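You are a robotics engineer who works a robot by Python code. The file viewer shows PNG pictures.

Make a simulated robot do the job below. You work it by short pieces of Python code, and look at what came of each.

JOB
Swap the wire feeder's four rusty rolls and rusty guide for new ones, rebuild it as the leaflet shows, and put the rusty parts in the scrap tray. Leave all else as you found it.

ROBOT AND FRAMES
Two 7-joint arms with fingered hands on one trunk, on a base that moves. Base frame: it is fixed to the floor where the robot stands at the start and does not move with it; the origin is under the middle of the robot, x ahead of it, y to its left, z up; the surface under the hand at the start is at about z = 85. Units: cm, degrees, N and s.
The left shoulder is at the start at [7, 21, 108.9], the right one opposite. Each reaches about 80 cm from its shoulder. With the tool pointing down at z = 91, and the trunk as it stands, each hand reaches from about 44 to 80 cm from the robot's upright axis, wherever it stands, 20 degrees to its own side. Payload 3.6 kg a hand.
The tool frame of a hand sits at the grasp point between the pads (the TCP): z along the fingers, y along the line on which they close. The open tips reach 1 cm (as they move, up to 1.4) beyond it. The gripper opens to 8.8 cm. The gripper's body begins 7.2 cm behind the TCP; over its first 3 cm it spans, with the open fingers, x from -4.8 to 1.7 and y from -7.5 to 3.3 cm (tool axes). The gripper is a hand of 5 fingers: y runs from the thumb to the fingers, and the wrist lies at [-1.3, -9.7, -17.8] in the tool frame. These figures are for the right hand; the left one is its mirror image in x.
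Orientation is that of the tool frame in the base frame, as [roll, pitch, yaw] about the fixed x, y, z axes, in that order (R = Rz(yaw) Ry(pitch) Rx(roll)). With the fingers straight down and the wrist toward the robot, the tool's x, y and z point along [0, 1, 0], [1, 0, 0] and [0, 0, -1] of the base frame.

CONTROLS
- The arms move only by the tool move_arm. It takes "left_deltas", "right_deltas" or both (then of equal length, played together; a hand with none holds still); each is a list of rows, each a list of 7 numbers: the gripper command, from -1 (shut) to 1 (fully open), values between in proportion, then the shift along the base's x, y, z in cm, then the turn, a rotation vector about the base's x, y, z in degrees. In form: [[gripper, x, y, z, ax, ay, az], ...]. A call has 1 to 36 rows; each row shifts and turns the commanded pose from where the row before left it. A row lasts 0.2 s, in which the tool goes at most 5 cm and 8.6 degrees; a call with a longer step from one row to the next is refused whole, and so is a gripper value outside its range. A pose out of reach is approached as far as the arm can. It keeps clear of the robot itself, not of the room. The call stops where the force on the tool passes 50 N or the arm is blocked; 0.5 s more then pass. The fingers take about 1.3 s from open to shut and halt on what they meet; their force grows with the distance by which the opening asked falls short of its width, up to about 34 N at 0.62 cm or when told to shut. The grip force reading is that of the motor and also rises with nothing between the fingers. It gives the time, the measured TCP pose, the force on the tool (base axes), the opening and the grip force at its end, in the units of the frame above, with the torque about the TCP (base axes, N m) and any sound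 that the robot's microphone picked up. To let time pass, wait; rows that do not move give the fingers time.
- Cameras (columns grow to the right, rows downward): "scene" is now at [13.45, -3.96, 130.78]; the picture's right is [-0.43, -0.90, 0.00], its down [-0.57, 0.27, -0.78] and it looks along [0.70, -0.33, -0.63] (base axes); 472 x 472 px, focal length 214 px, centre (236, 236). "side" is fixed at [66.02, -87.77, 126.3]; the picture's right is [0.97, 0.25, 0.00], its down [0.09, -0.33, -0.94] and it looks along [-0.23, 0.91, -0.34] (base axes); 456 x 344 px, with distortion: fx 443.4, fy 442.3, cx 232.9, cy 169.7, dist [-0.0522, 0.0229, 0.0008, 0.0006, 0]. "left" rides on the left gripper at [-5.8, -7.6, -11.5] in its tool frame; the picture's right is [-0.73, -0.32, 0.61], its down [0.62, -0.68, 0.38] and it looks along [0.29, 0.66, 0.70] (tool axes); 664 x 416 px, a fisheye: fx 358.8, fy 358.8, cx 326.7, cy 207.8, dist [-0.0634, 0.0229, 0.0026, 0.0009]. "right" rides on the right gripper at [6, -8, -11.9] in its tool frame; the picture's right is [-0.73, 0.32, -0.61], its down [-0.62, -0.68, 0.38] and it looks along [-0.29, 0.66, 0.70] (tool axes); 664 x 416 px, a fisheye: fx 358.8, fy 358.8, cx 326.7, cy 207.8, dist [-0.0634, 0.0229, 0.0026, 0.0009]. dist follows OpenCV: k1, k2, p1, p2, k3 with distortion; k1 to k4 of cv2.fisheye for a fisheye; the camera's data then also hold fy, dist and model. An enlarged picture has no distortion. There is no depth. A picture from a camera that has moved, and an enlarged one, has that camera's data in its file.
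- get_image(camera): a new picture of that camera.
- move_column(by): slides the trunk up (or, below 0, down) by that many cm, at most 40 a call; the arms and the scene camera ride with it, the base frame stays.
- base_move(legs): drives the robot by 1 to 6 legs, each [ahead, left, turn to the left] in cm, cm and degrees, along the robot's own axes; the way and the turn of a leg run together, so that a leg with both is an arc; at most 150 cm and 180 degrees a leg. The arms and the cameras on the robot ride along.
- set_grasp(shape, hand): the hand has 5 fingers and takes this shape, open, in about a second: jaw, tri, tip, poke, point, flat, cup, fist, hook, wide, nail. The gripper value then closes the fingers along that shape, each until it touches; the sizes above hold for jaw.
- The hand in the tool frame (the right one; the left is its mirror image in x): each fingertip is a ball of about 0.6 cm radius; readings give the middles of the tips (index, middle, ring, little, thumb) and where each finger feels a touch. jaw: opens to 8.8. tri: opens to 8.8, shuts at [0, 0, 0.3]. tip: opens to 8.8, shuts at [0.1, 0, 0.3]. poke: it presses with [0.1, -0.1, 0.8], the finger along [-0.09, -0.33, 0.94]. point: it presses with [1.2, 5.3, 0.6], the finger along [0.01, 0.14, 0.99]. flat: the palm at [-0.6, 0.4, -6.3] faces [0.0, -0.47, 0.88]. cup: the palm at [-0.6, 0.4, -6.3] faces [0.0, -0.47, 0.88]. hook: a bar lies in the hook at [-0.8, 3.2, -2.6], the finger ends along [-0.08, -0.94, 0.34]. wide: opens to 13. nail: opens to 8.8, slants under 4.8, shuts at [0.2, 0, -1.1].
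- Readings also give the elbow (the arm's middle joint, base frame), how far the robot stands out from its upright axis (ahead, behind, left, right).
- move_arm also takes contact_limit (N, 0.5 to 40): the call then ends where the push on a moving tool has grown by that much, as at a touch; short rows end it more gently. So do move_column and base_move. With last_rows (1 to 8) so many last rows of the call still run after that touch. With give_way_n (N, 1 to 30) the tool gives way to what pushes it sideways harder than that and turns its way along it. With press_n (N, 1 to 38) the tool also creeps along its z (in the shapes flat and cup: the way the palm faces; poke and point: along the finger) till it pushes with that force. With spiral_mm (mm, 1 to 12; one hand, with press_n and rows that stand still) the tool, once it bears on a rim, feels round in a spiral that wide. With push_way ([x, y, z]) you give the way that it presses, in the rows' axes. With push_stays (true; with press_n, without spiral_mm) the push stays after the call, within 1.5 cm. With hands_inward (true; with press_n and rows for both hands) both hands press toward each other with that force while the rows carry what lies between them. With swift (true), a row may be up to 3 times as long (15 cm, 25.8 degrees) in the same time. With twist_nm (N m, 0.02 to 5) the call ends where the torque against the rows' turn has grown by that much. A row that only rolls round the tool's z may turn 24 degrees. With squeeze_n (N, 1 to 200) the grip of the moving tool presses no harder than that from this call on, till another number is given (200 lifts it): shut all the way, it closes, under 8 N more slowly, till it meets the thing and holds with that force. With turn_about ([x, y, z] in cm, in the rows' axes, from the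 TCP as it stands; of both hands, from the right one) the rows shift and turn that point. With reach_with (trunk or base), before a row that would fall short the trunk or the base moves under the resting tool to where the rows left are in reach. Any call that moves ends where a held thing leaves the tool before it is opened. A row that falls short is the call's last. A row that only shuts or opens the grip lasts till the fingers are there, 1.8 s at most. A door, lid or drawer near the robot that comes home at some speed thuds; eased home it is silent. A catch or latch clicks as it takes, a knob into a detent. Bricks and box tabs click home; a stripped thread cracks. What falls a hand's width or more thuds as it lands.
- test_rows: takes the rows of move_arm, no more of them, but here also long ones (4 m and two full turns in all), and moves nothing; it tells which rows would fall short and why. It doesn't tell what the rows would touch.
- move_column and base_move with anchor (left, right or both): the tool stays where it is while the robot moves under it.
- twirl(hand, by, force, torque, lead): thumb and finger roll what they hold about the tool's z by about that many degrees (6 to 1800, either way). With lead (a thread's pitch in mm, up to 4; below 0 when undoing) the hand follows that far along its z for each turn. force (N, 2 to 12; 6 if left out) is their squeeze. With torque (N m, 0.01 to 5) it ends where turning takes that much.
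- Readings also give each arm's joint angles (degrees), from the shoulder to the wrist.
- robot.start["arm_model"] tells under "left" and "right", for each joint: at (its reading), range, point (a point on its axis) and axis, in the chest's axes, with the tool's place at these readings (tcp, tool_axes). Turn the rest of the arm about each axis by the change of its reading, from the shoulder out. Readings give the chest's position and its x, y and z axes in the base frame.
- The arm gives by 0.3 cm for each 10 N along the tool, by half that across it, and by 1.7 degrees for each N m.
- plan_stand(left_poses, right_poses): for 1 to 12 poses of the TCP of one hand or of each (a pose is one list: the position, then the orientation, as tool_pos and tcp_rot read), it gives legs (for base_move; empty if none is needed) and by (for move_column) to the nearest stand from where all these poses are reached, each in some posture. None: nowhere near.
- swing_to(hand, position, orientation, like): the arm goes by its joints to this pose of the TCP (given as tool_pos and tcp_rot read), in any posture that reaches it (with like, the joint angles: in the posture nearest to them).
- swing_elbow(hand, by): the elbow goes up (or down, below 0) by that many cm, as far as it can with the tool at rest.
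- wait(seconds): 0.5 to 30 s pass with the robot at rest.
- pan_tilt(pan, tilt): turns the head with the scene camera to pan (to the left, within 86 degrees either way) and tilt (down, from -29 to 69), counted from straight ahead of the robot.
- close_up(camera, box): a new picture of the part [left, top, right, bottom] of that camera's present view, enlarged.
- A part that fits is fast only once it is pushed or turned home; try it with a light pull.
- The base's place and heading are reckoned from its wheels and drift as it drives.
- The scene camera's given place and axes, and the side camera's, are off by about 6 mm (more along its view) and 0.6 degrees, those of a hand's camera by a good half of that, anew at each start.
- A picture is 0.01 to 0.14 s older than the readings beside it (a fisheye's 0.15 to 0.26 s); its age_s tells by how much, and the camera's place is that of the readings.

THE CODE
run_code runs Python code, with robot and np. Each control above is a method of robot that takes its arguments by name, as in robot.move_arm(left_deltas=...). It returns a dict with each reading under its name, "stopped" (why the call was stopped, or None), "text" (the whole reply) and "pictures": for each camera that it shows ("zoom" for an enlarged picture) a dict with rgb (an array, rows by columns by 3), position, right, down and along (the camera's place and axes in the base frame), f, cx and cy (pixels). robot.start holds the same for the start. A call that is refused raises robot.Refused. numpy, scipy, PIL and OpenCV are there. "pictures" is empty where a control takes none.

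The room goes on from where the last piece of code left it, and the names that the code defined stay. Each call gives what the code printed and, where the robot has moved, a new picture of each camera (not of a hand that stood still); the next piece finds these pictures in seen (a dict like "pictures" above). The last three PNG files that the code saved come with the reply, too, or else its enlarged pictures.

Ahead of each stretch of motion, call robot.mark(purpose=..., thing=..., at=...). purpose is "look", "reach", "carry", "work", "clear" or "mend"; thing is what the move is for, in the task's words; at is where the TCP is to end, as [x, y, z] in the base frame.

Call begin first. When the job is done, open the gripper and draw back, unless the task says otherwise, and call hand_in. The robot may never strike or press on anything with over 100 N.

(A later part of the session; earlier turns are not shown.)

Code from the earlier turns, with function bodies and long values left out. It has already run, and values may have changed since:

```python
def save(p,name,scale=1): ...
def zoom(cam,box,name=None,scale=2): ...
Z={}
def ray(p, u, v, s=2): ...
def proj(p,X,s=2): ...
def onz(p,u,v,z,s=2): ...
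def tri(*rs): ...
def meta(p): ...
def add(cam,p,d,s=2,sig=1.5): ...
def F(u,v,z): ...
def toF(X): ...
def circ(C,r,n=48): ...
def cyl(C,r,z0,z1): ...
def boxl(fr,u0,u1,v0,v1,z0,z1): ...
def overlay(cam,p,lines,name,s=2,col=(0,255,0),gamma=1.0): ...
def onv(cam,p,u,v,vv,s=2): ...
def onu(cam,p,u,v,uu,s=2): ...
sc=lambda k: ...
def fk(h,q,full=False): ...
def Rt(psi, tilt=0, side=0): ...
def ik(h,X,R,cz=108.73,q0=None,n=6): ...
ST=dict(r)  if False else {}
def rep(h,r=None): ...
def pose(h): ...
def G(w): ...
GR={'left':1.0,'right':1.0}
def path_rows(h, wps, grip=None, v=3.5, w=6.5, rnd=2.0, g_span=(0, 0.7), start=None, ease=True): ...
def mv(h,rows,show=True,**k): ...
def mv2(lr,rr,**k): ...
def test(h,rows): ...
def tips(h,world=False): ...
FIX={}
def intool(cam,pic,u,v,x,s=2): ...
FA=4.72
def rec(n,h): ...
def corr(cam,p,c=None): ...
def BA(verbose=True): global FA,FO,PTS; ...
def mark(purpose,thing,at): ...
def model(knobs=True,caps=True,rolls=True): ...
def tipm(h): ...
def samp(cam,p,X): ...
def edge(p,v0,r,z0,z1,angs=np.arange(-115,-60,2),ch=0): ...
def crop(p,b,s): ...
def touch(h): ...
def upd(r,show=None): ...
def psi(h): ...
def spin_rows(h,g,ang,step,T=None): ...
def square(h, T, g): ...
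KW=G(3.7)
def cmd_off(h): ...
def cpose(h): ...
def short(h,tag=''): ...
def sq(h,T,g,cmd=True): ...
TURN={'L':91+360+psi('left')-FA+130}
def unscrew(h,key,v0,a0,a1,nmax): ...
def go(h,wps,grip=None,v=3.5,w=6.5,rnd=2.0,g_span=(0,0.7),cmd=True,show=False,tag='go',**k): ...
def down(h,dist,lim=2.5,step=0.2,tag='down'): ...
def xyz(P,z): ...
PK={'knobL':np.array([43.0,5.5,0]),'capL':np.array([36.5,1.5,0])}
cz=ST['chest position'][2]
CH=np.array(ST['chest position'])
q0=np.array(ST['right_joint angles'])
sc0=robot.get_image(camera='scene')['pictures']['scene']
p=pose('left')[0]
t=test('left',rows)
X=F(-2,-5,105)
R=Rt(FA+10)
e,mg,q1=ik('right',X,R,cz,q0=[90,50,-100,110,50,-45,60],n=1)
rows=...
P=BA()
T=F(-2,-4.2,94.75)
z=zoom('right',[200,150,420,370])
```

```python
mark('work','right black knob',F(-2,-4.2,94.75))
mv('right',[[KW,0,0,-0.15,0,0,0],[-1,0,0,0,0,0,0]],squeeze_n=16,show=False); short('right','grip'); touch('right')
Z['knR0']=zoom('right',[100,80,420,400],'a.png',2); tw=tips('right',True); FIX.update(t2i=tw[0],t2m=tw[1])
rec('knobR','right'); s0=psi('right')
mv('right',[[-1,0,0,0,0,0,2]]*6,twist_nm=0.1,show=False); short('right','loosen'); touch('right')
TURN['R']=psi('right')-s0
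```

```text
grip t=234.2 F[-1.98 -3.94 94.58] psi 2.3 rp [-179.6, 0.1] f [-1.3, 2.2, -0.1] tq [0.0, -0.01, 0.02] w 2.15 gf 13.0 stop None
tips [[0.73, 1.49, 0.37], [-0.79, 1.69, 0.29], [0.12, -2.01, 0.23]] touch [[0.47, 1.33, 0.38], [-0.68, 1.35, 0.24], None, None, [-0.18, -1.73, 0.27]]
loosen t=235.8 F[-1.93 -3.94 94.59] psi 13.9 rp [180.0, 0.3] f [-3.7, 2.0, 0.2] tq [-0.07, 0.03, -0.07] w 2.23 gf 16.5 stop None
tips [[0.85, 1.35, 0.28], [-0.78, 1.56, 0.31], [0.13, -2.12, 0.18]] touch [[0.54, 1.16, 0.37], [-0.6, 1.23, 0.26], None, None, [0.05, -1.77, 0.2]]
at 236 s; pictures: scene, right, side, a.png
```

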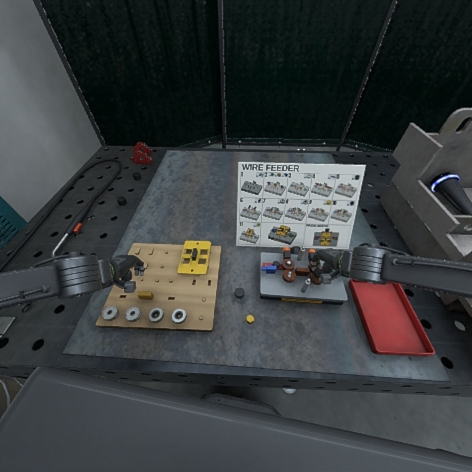

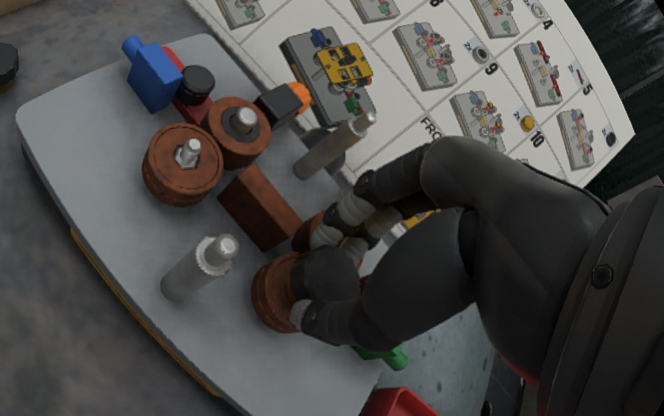

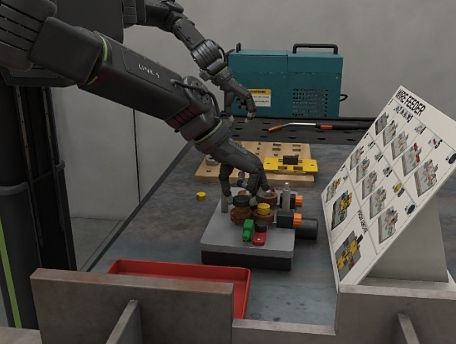

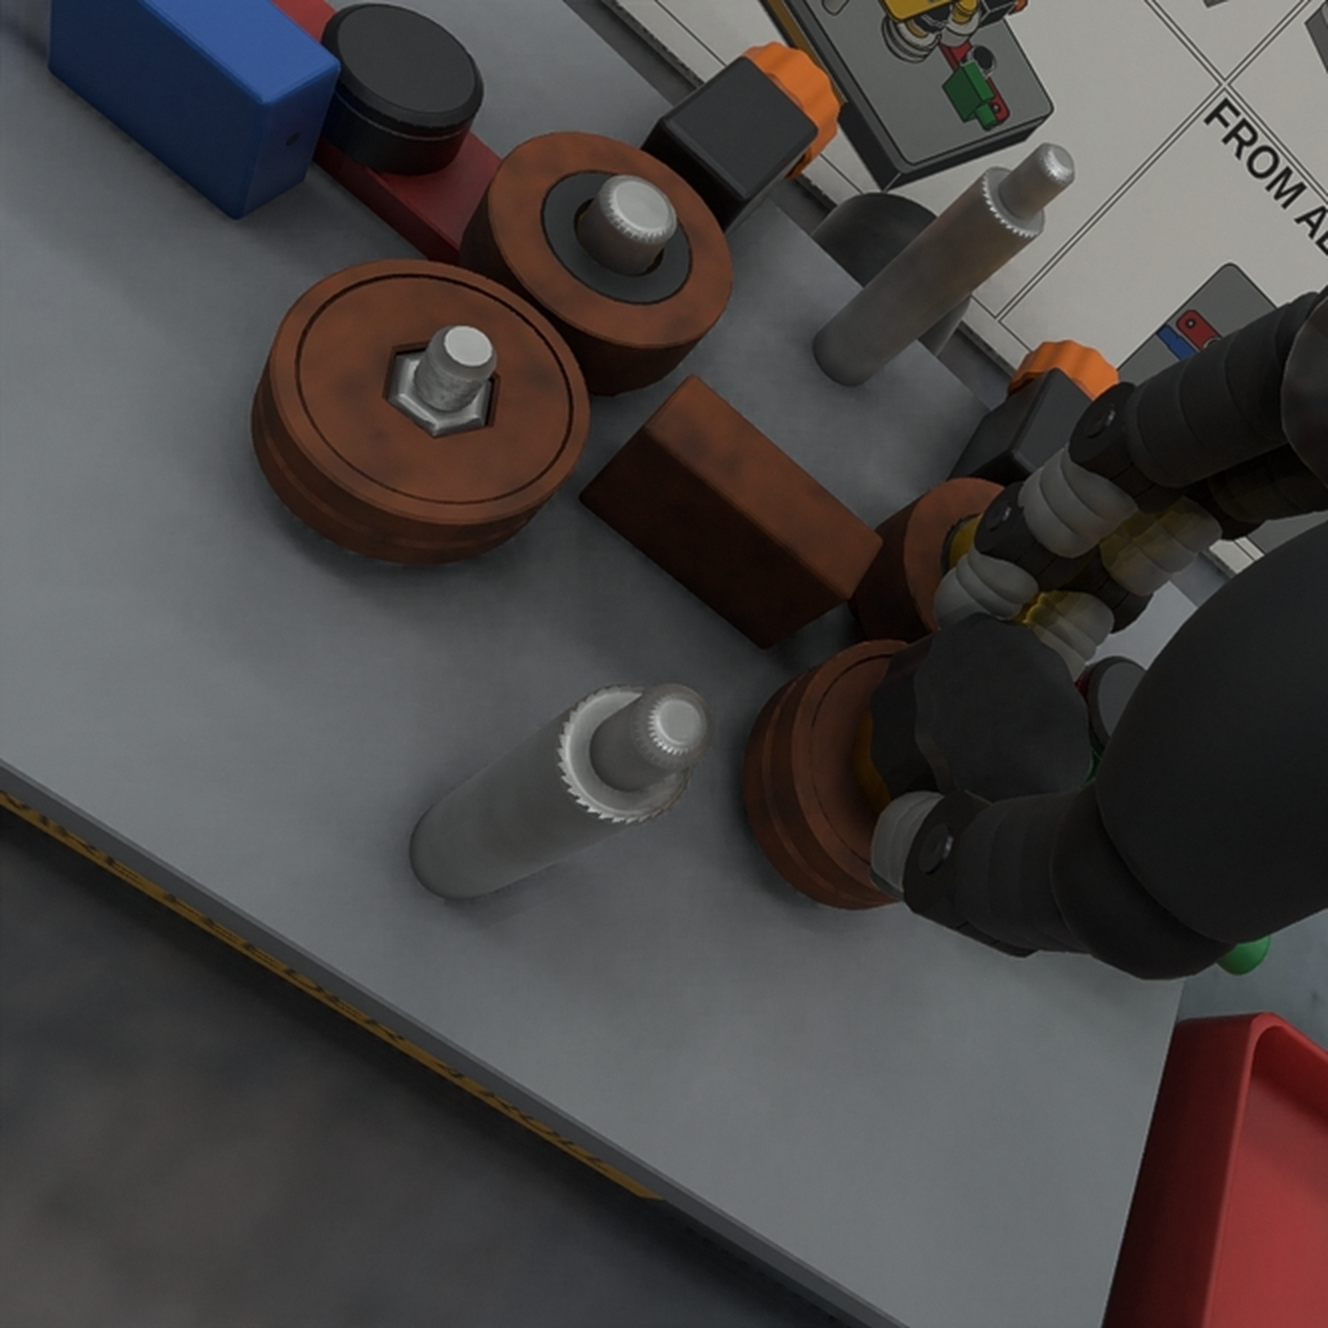

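```python
def unscrew(h,key,C,a0,a1,nmax,thr=0.33):
    for i in range(nmax):
        zk=94.72+0.125*TURN[key]/360
        mv(h,[[KW,0,0,0,0,0,0]],show=False)
        rows=spin_rows(h,KW,FA+a0-psi(h),18); c=sq(h,F(C[0],C[1],zk),KW)[0]
        mv(h,[c]+rows+[[KW,0,0,0,0,0,0],[-1,0,0,0,0,0,0]],squeeze_n=12,show=False); short(h,'grip')
        z0=pose(h)[0][2]; s0=psi(h)
        if ST['stopped'] or not 1.7<ST[h+'_width']<2.9: print('odd grip'); return False
        mv(h,spin_rows(h,-1,a1-a0,13),press_n=2.5,push_way=[0,0,1],twist_nm=0.3,show=False); short(h,'turn')
        TURN[key]+=psi(h)-s0; print('   total',round(TURN[key]))
        if pose(h)[0][2]-z0>thr and TURN[key]>1300 or pose(h)[0][2]-z0>0.7: print('free'); return True
        if ST['stopped']: return False
    return False
s0=psi('right')
mv('right',spin_rows('right',-1,FA+140-s0,13),press_n=2.5,push_way=[0,0,1],twist_nm=0.3,show=False); short('right','turn'); touch('right'); TURN['R']+=psi('right')-s0
ok=unscrew('right','R',(-2.05,-4.12),5,140,3); touch('right')
z=zoom('side',[215,165,300,235],'b.png',2.5)
```

```text
turn t=238.5 F[-2.07 -4.3  94.71] psi 140.1 rp [179.5, 0.3] f [-9.1, -7.1, -0.4] tq [0.01, 0.05, -0.01] w 2.0 gf 16.0 stop None
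tips [[0.87, 1.64, 0.37], [-0.64, 1.65, 0.29], [0.12, -1.88, 0.22]] touch [[0.73, 1.42, 0.39], [-0.59, 1.41, 0.29], None, None, [0.22, -1.44, 0.22]]
grip t=245.5 F[-2.16 -4.19 94.81] psi 5.0 rp [-179.8, -0.3] f [-0.6, 0.8, 1.5] tq [0.0, -0.03, 0.0] w 2.57 gf 9.0 stop None
turn t=248.4 F[-2.07 -4.32 95.15] psi 139.6 rp [-179.6, 0.1] f [-5.2, -4.9, -2.0] tq [0.02, 0.04, -0.02] w 2.35 gf 12.0 stop None
   total 272
grip t=254.8 F[-2.05 -4.26 94.94] psi 5.3 rp [-179.7, 0.0] f [-0.5, 0.2, -0.2] tq [0.02, 0.0, 0.03] w 2.37 gf 8.7 stop None
turn t=257.7 F[-2.21 -4.18 95.06] psi 139.8 rp [-179.6, 0.2] f [-5.0, -3.7, -1.2] tq [0.0, 0.03, -0.06] w 2.07 gf 11.9 stop None
   total 407
grip t=264.0 F[-2.05 -4.04 94.88] psi 5.5 rp [179.7, -0.1] f [-0.3, -0.2, -0.6] tq [-0.01, 0.04, -0.03] w 2.35 gf 8.2 stop None
turn t=266.9 F[-2.09 -4.35 95.  ] psi 140.1 rp [179.6, 0.1] f [-6.2, -4.2, -1.3] tq [0.03, 0.01, -0.02] w 2.23 gf 12.1 stop None
   total 542
tips [[0.78, 1.76, 0.43], [-0.72, 1.68, 0.34], [0.1, -1.92, 0.15]] touch [[0.57, 1.5, 0.42], [-0.55, 1.36, 0.37], None, None, [0.13, -1.58, 0.27]]
at 267 s; pictures: scene, right, side, b.png
```

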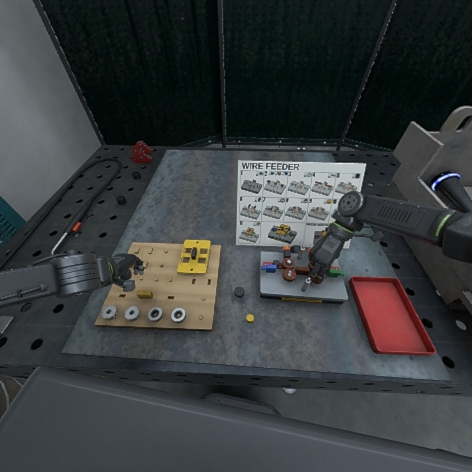

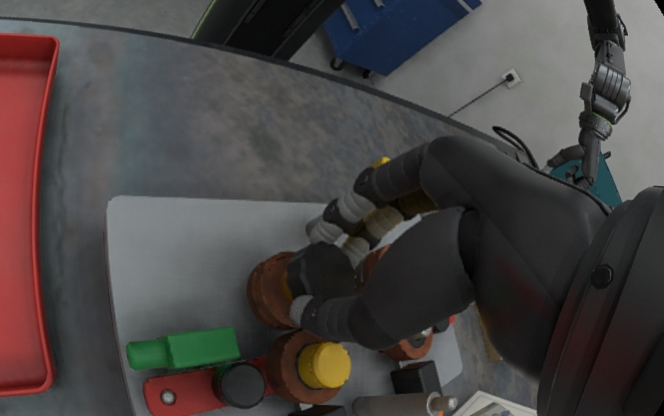

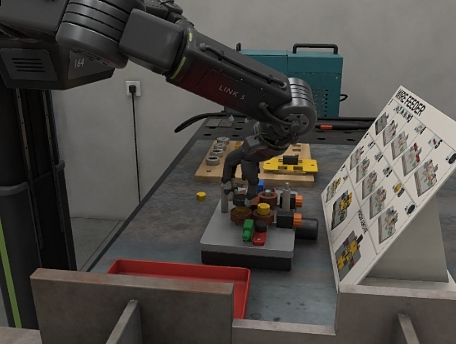

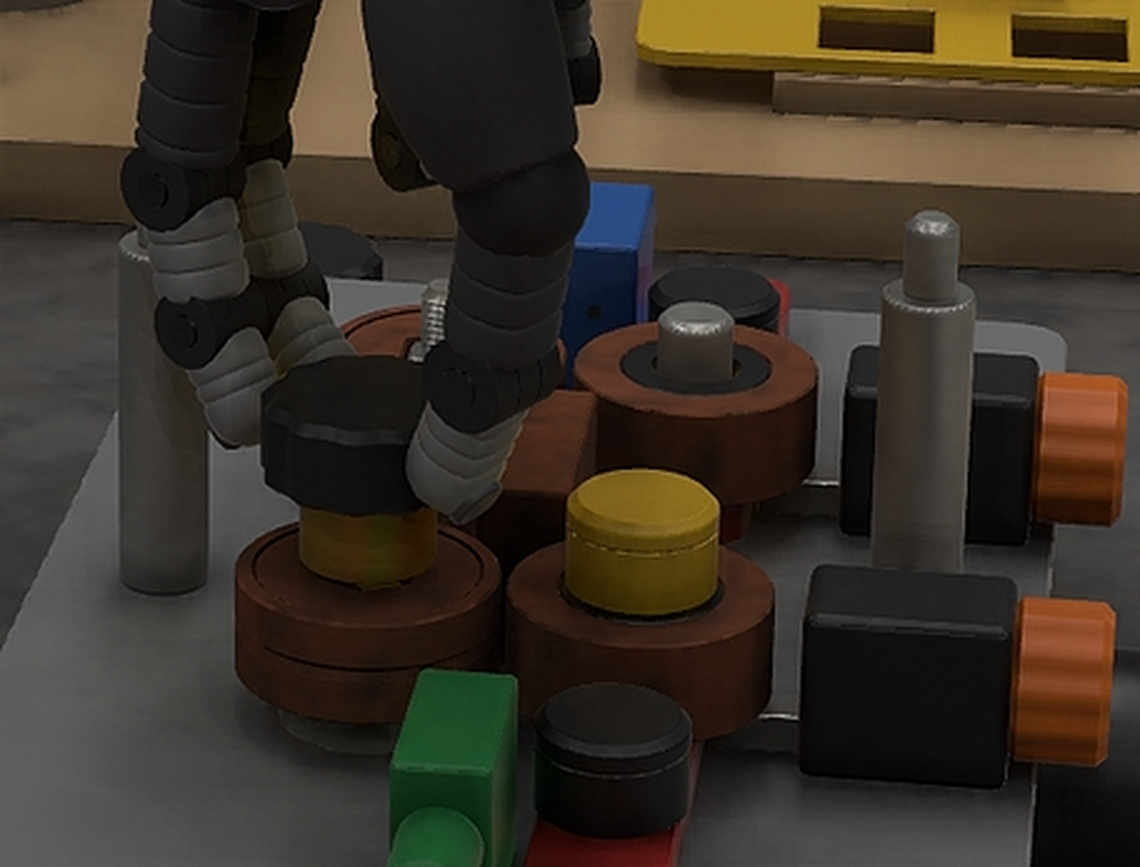

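```python
def spin_rows(h,g,ang,step,drift=(0,0,0)):
    n=int(np.ceil(abs(ang)/step))+1; wt=np.ones(n); wt[0]=wt[-1]=0.5; wt/=wt.sum()
    return [[g,*[float(d*w) for d in drift],0,0,float(ang*w)] for w in wt]
def unscrew(h,key,C,a0,a1,nmax,thr=0.33,drift=(0,0,0)):
    for i in range(nmax):
        zk=94.72+0.125*TURN[key]/360
        mv(h,[[KW,0,0,0,0,0,0]],show=False)
        c=sq(h,F(C[0],C[1],zk),KW)[0]; rows=spin_rows(h,KW,FA+a0-psi(h),18)
        mv(h,[c]+rows+[[KW,0,0,0,0,0,0],[-1,0,0,0,0,0,0]],squeeze_n=12,show=False); short(h,'grip')
        z0=pose(h)[0][2]; s0=psi(h)
        if ST['stopped'] or not 1.7<ST[h+'_width']<2.9: print('odd grip'); return False
        mv(h,spin_rows(h,-1,a1-a0,13,drift),press_n=2.5,push_way=[0,0,1],twist_nm=0.3,show=False); short(h,'turn')
        TURN[key]+=psi(h)-s0; print('   total',round(TURN[key]))
        if pose(h)[0][2]-z0>thr and TURN[key]>1300 or pose(h)[0][2]-z0>0.7: print('free'); return True
        if ST['stopped']: return False
    return False
ok=unscrew('right','R',(-2.05,-4.15),5,140,8,drift=(-0.09,-0.07,0)); touch('right')
z=zoom('side',[215,160,300,230],'b.png',2.5)
```

```text
grip t=273.3 F[-2.05 -4.13 95.15] psi 5.3 rp [-179.9, -0.2] f [0.9, 0.2, 1.5] tq [-0.03, 0.01, 0.01] w 2.23 gf 9.1 stop None
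turn t=276.2 F[-2.31 -4.24 95.07] psi 140.2 rp [179.6, 0.0] f [-3.6, 0.5, -3.9] tq [0.01, 0.0, -0.04] w 2.05 gf 11.6 stop None
   total 676
grip t=282.6 F[-2.03 -4.25 94.98] psi 5.1 rp [-179.8, 0.2] f [0.3, 1.0, -0.6] tq [0.04, -0.01, -0.01] w 2.45 gf 7.7 stop None
turn t=285.5 F[-2.15 -4.2  95.07] psi 139.9 rp [-179.9, 0.5] f [-1.6, -0.6, -0.3] tq [0.05, -0.01, -0.01] w 2.44 gf 11.5 stop None
   total 811
grip t=291.2 F[-2.1  -4.24 94.98] psi 5.0 rp [179.9, -0.4] f [-1.8, 0.5, 0.1] tq [-0.01, -0.01, -0.06] w 2.35 gf 11.8 stop None
turn t=294.1 F[-2.11 -4.28 95.2 ] psi 139.6 rp [179.9, 0.1] f [-4.1, -0.2, -2.7] tq [0.02, 0.02, -0.04] w 2.21 gf 12.1 stop None
   total 946
grip t=300.5 F[-2.04 -4.24 95.09] psi 4.9 rp [179.9, -0.6] f [-0.9, 0.6, 0.0] tq [0.02, -0.04, 0.02] w 2.29 gf 12.1 stop None
turn t=303.6 F[-2.26 -4.27 95.29] psi 140.0 rp [179.7, -0.2] f [-4.8, -3.3, -2.2] tq [0.01, 0.03, -0.01] w 2.28 gf 11.5 stop None
   total 1081
grip t=309.7 F[-2.1  -4.13 95.16] psi 5.3 rp [-179.7, 0.1] f [0.0, 1.7, -0.1] tq [0.03, 0.01, 0.05] w 2.31 gf 12.0 stop None
turn t=312.7 F[-2.25 -4.55 95.21] psi 140.0 rp [179.8, 0.0] f [-2.8, -3.0, -1.7] tq [-0.04, -0.03, -0.02] w 2.2 gf 12.0 stop None
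   total 1216
grip t=318.5 F[-2.13 -4.16 95.24] psi 5.2 rp [-179.8, 0.3] f [-0.9, -1.1, 0.5] tq [0.0, -0.01, 0.0] w 2.38 gf 11.9 stop None
turn t=321.5 F[-2.18 -4.25 95.39] psi 139.9 rp [-179.7, 0.4] f [-3.6, -2.4, -1.8] tq [0.0, 0.06, -0.06] w 2.12 gf 11.9 stop None
   total 1350
grip t=327.9 F[-1.95 -4.04 95.2 ] psi 5.2 rp [179.9, -0.3] f [-0.5, 1.7, -0.3] tq [-0.01, 0.01, -0.01] w 2.19 gf 11.9 stop None
turn t=330.9 F[-2.32 -4.44 95.41] psi 140.0 rp [179.4, -0.4] f [-4.7, -1.0, -0.3] tq [0.0, 0.06, 0.0] w 2.07 gf 11.9 stop None
   total 1485
grip t=337.3 F[-2.   -4.18 95.17] psi 5.4 rp [-179.9, 0.4] f [-0.4, 0.8, 0.3] tq [-0.03, 0.0, 0.01] w 2.22 gf 11.4 stop None
turn t=340.3 F[-2.19 -4.29 96.17] psi 140.4 rp [179.9, 0.0] f [-0.2, -0.5, -0.4] tq [0.01, -0.01, -0.01] w 2.22 gf 12.2 stop None
   total 1620
free
tips [[0.79, 1.69, 0.28], [-0.74, 1.69, 0.21], [0.12, -1.89, 0.21]] touch [[0.58, 1.45, 0.27], [-0.49, 1.35, 0.31], None, None, [0.08, -1.46, 0.29]]
at 340 s; pictures: scene, right, side, b.png
```

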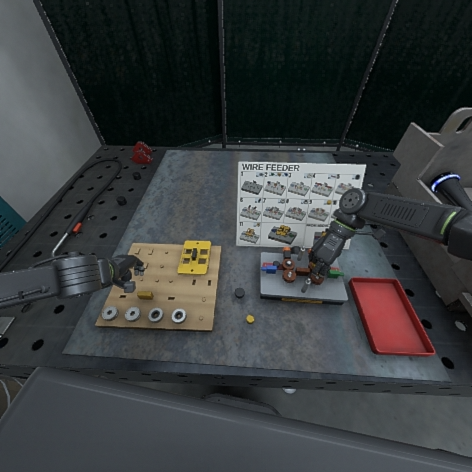

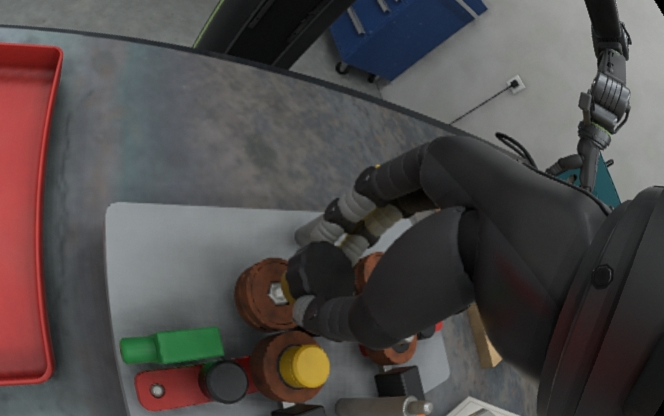

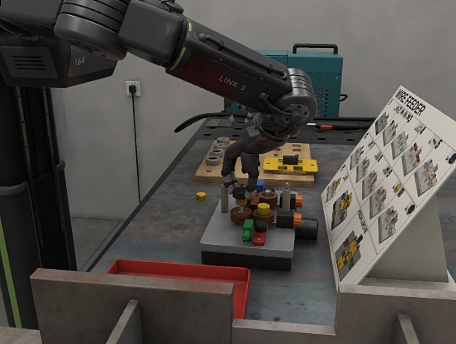

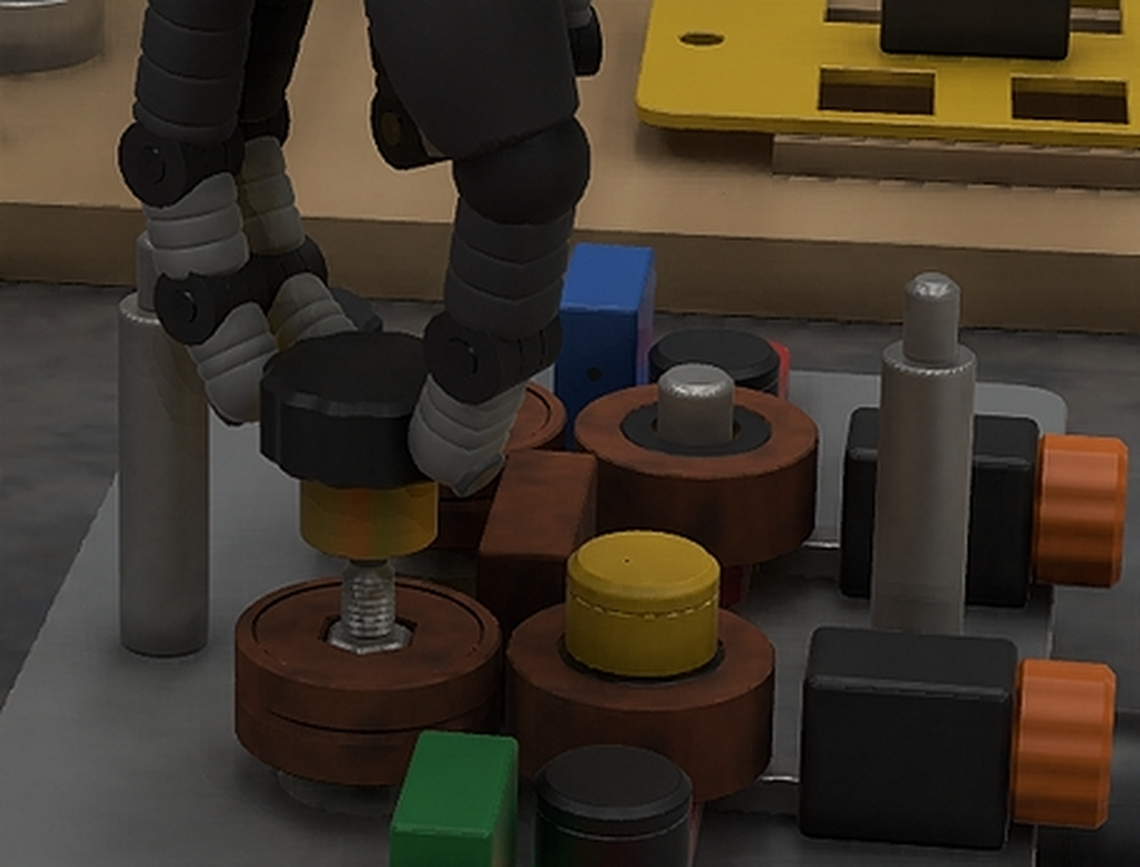

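```python
PK['knobR']=np.array([37.5,-22,0]); PK['capR']=np.array([36.0,-14,0])
rec('knobR_free','right')
mark('carry','right black knob',xyz(PK['knobR'],87.7))
p=pose('right')[0]
rows=path_rows('right',[(xyz(p,99.5),None),(xyz(PK['knobR'],97),Rt(FA+75)),(xyz(PK['knobR'],88.6),Rt(FA+70))],rnd=1.8,start=cpose('right'))
t=test('right',rows); assert 'every row' in t
mv('right',rows,show=False); short('right')
down('right',2.0); touch('right'); rec('knobR_park','right')
Z['pk2']=zoom('right',[200,150,420,370],'a.png',1.5)
assert ST['stopped'] and pose('right')[0][2]<88.1
mark('clear','right black knob',xyz(PK['knobR'],95))
mv('right',[[G(3.6),0,0,0,0,0,0]],show=False)
p=pose('right')[0]; T=F(1.98,-4.2,93.45)
mark('reach','right yellow cap',T)
go('right',[(p+[0,0,9],None),(F(-2,-6,99.5),Rt(FA+62)),(F(1.98,-4.2,98),Rt(FA+60)),(T,None)],G(2.7),g_span=(0.35,0.7),rnd=1.5)
z=zoom('right',[200,150,420,370]); overlay('right',z,model(knobs=False)+tipm('right'),'b.png',1.5,gamma=0.7)
```

```text
TEST 16 every row is in reach
right fingertips at the last pose, as now bent (base frame): [[37.2, -20.1, 88.3], [38.7, -20.5, 88.3], [39.4, -23.0, 94.1], [40.4, -23.3, 94.5], [36.9, -23.8, 88.4]]
 t=344.0 F[-14.66  -8.05  88.76] psi 69.9 rp [179.9, -0.2] f [-0.2, 0.7, 0.5] tq [0.01, -0.03, -0.03] w 2.22 gf 11.8 stop None
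down t=345.8 F[-14.75  -8.1   87.8 ] psi 69.8 rp [179.9, -0.2] f [-0.8, -0.2, -0.7] tq [0.02, 0.04, 0.03] w 2.23 gf 12.0 stop stopped in row 7 (right hand): the force on the tool changed by as much as was asked; the commanded pose now lies on the row's line, as far along as the tool got
tips [[0.83, 1.58, 0.3], [-0.74, 1.69, 0.21], [0.04, -1.94, 0.26]] touch [[0.57, 1.29, 0.3], [-0.51, 1.37, 0.26], None, None, [-0.06, -1.61, 0.24]]
go t=350.2 F[ 2.01 -4.06 93.55] psi 60.2 rp [179.8, -0.1] f [-0.1, -0.3, 0.1] tq [0.01, 0.02, 0.0] w 2.85 gf 0.0 stop None
at 350 s; pictures: scene, right, side, a.png, b.png
```

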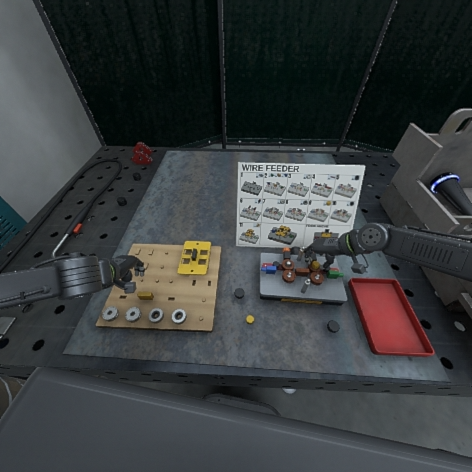

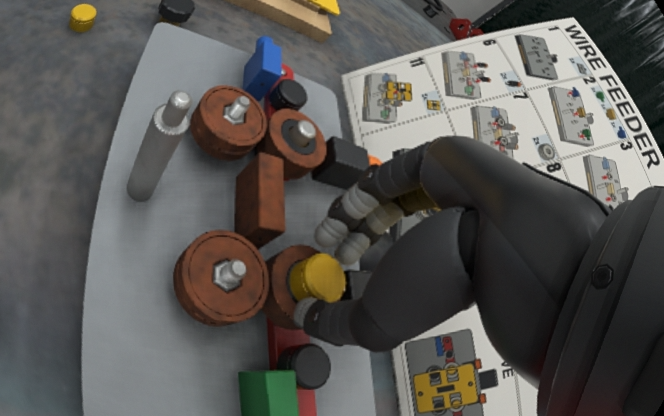

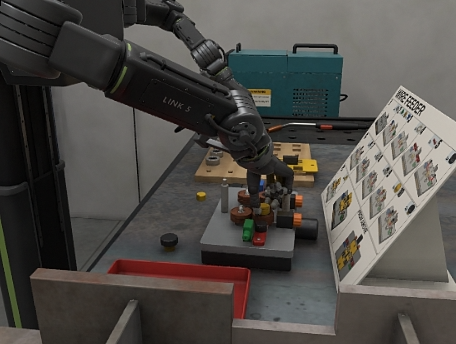

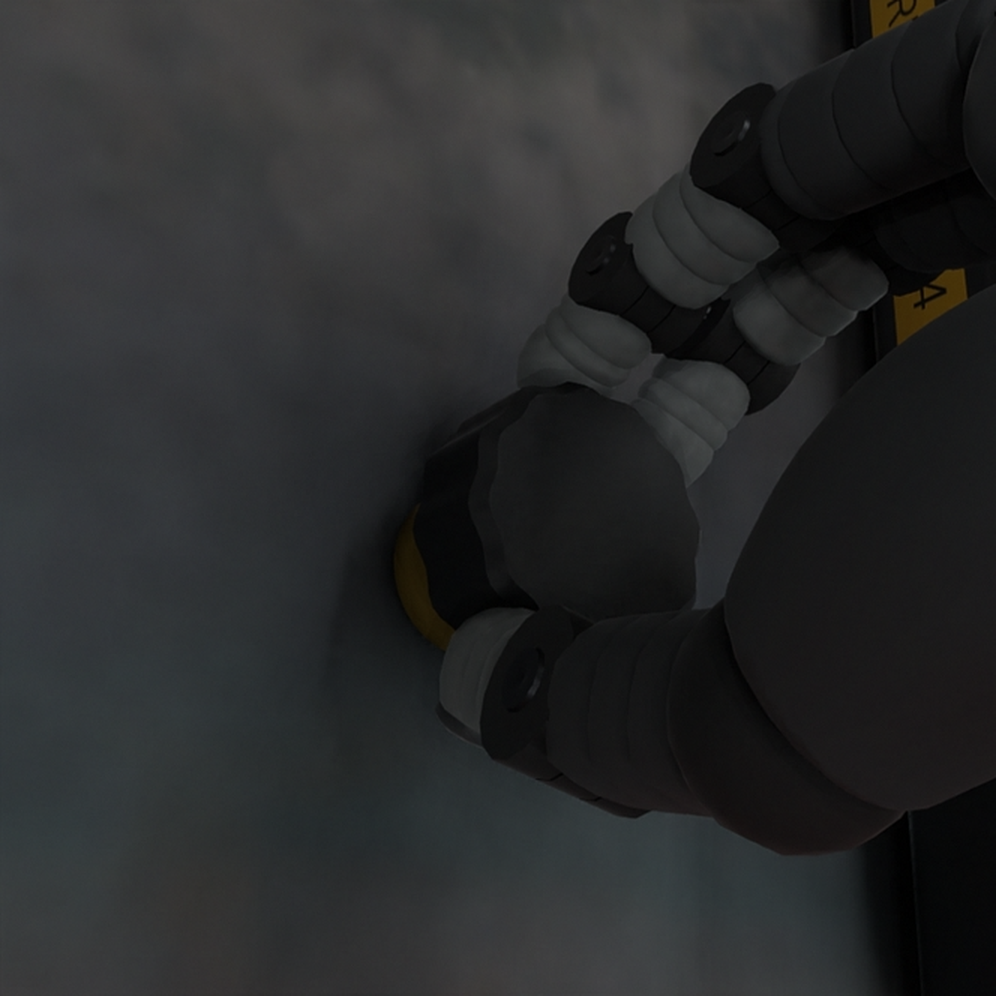

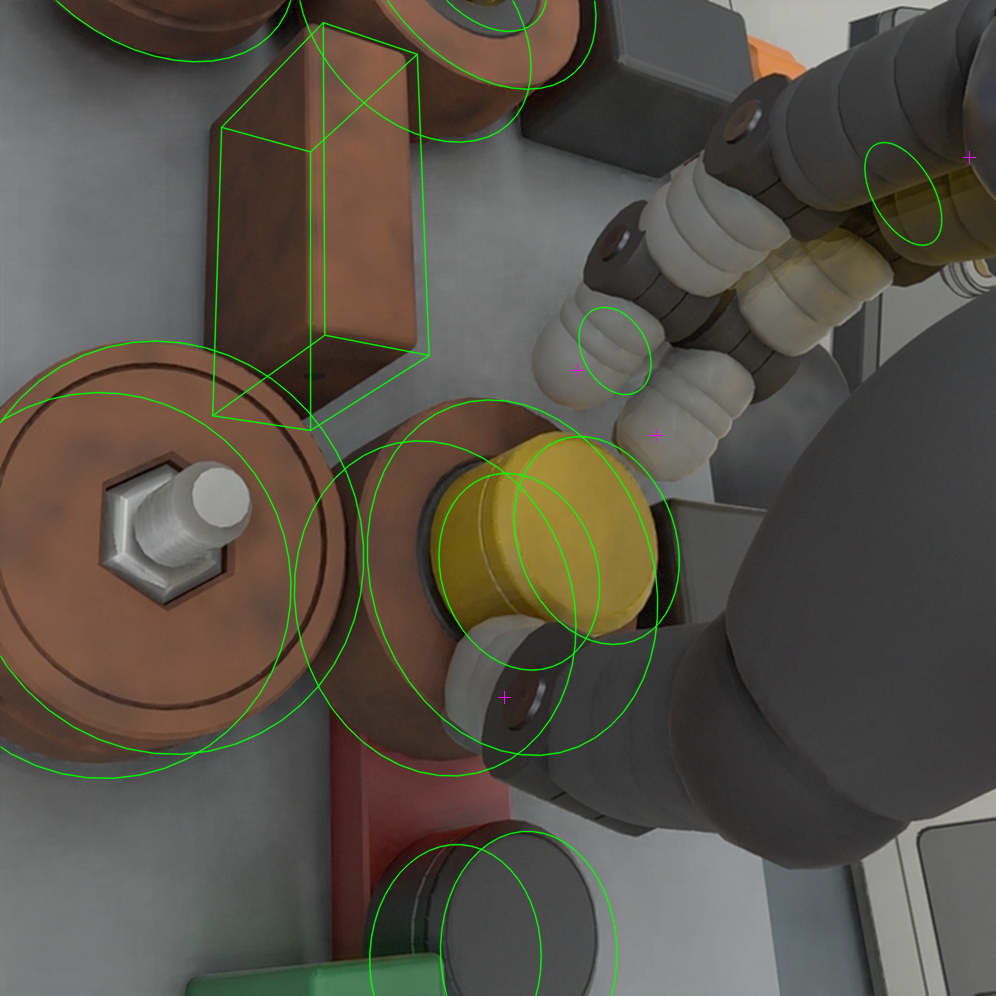

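```python
Z['hexR']=zoom('right',[190,225,280,315])
CW=G(0.85)
mv('right',[[G(2.7),-0.05,-0.08,-0.05,0,0,0],[CW,0,0,0,0,0,0],[CW,0,0,0,0,0,0]],squeeze_n=20,show=False); short('right','grip'); touch('right'); rec('capR','right')
Z['capR0']=zoom('right',[200,150,420,370],'a.png',1.5)
mark('work','right yellow cap',pose('right')[0]+[0,0,1.5])
mv('right',[[CW,0,0,0.15,0,0,0]]*6+[[CW,0,0,0.2,0,0,0]]*3,contact_limit=15,show=False); short('right','pull'); touch('right')
Z['capR1']=zoom('right',[200,150,420,370],'b.png',1.5)
```

```text
grip t=352.0 F[ 1.92 -4.26 93.29] psi 60.2 rp [179.9, 0.0] f [-1.5, -0.6, -0.5] tq [-0.01, 0.02, 0.01] w 1.58 gf 14.7 stop None
tips [[0.82, 1.28, 0.33], [-0.77, 1.21, 0.16], [-0.02, -1.47, 0.22]] touch [[0.6, 0.89, 0.33], [-0.62, 0.74, 0.29], None, None, [-0.03, -1.27, 0.19]]
pull t=354.4 F[ 1.98 -4.39 94.71] psi 60.2 rp [179.8, -0.1] f [0.2, 0.9, -2.8] tq [0.07, -0.03, 0.02] w 1.34 gf 19.5 stop None
   | heard: pop
tips [[0.53, 1.17, 0.41], [-0.73, 1.15, 0.31], [-0.02, -1.47, 0.22]] touch [[0.52, 0.86, 0.41], [-0.63, 0.88, 0.27], None, None, [-0.06, -1.13, 0.18]]
at 355 s; pictures: scene, right, side, a.png, b.png
```

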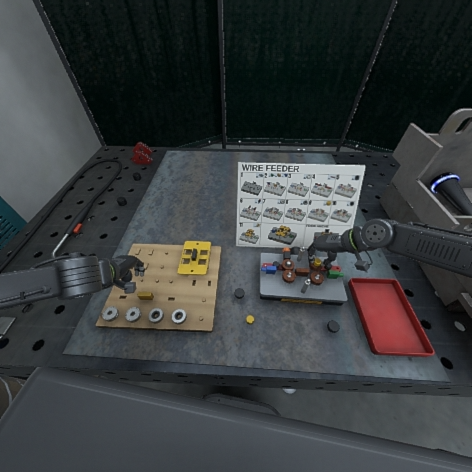

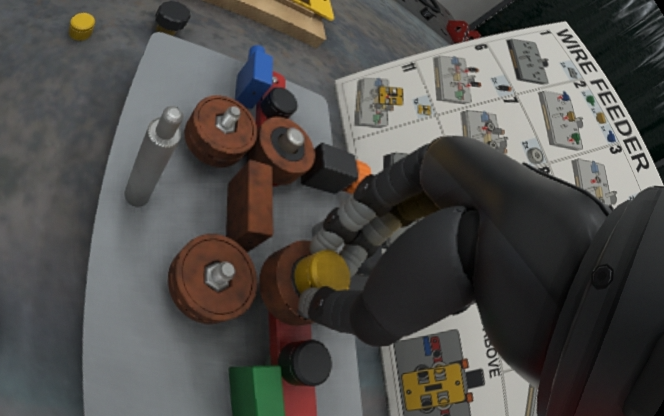

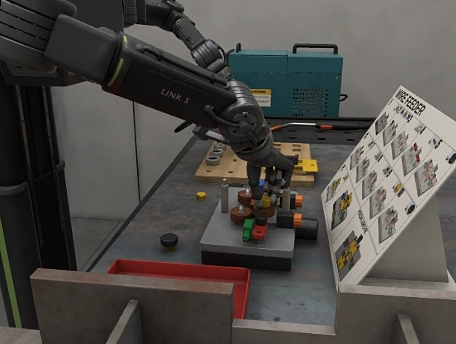

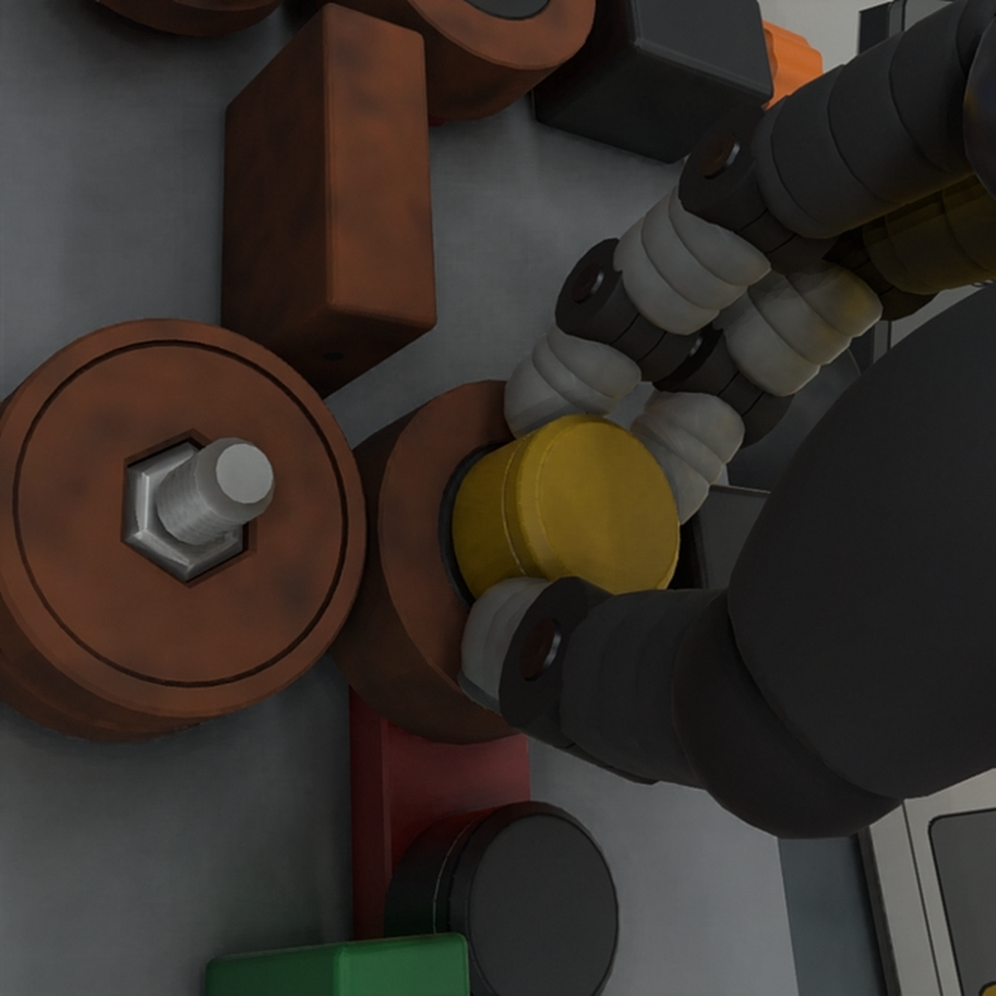

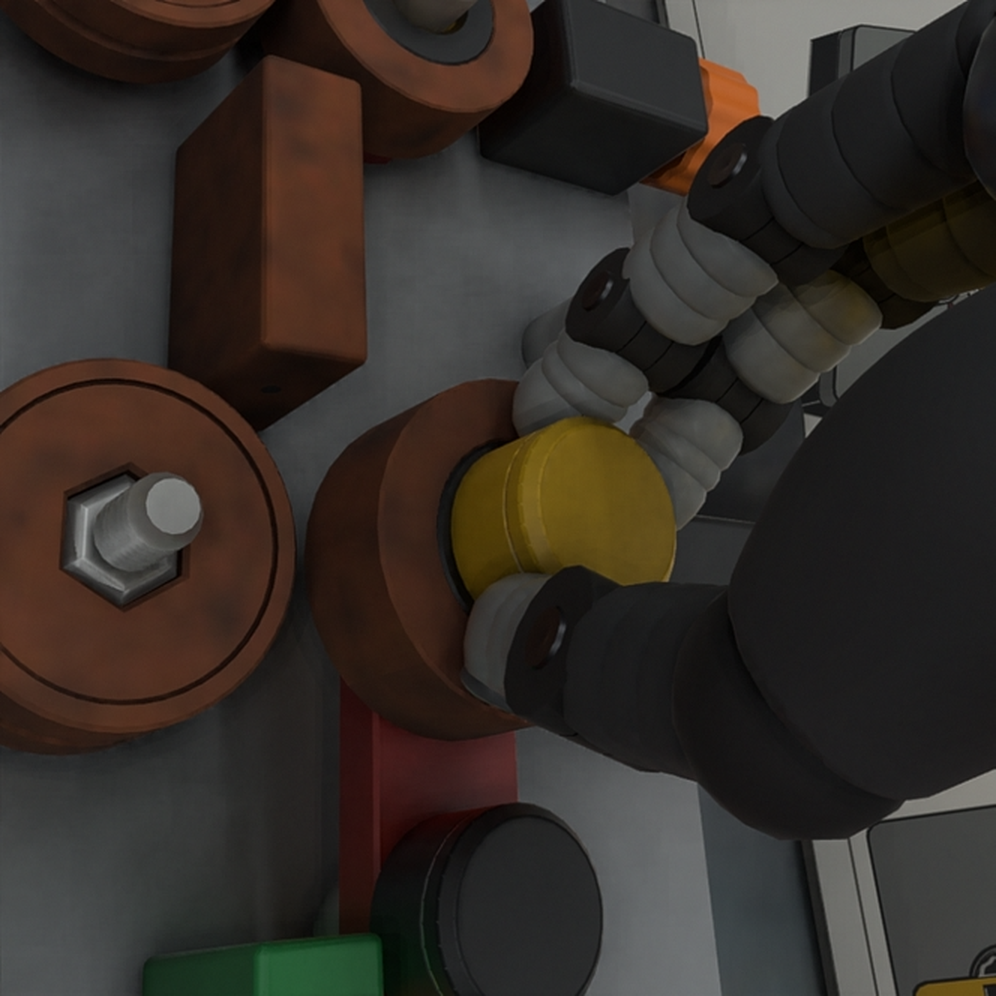

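```python
Z['m0']=zoom('side',[220,180,305,255],'a.png',3)
Z['m1']=zoom('right',[200,270,380,416],'b.png',1.5)
Z['m2']=zoom('scene',[295,245,355,295],'c.png',2.5)
```

```text
at 355 s; pictures: a.png, b.png, c.png
```

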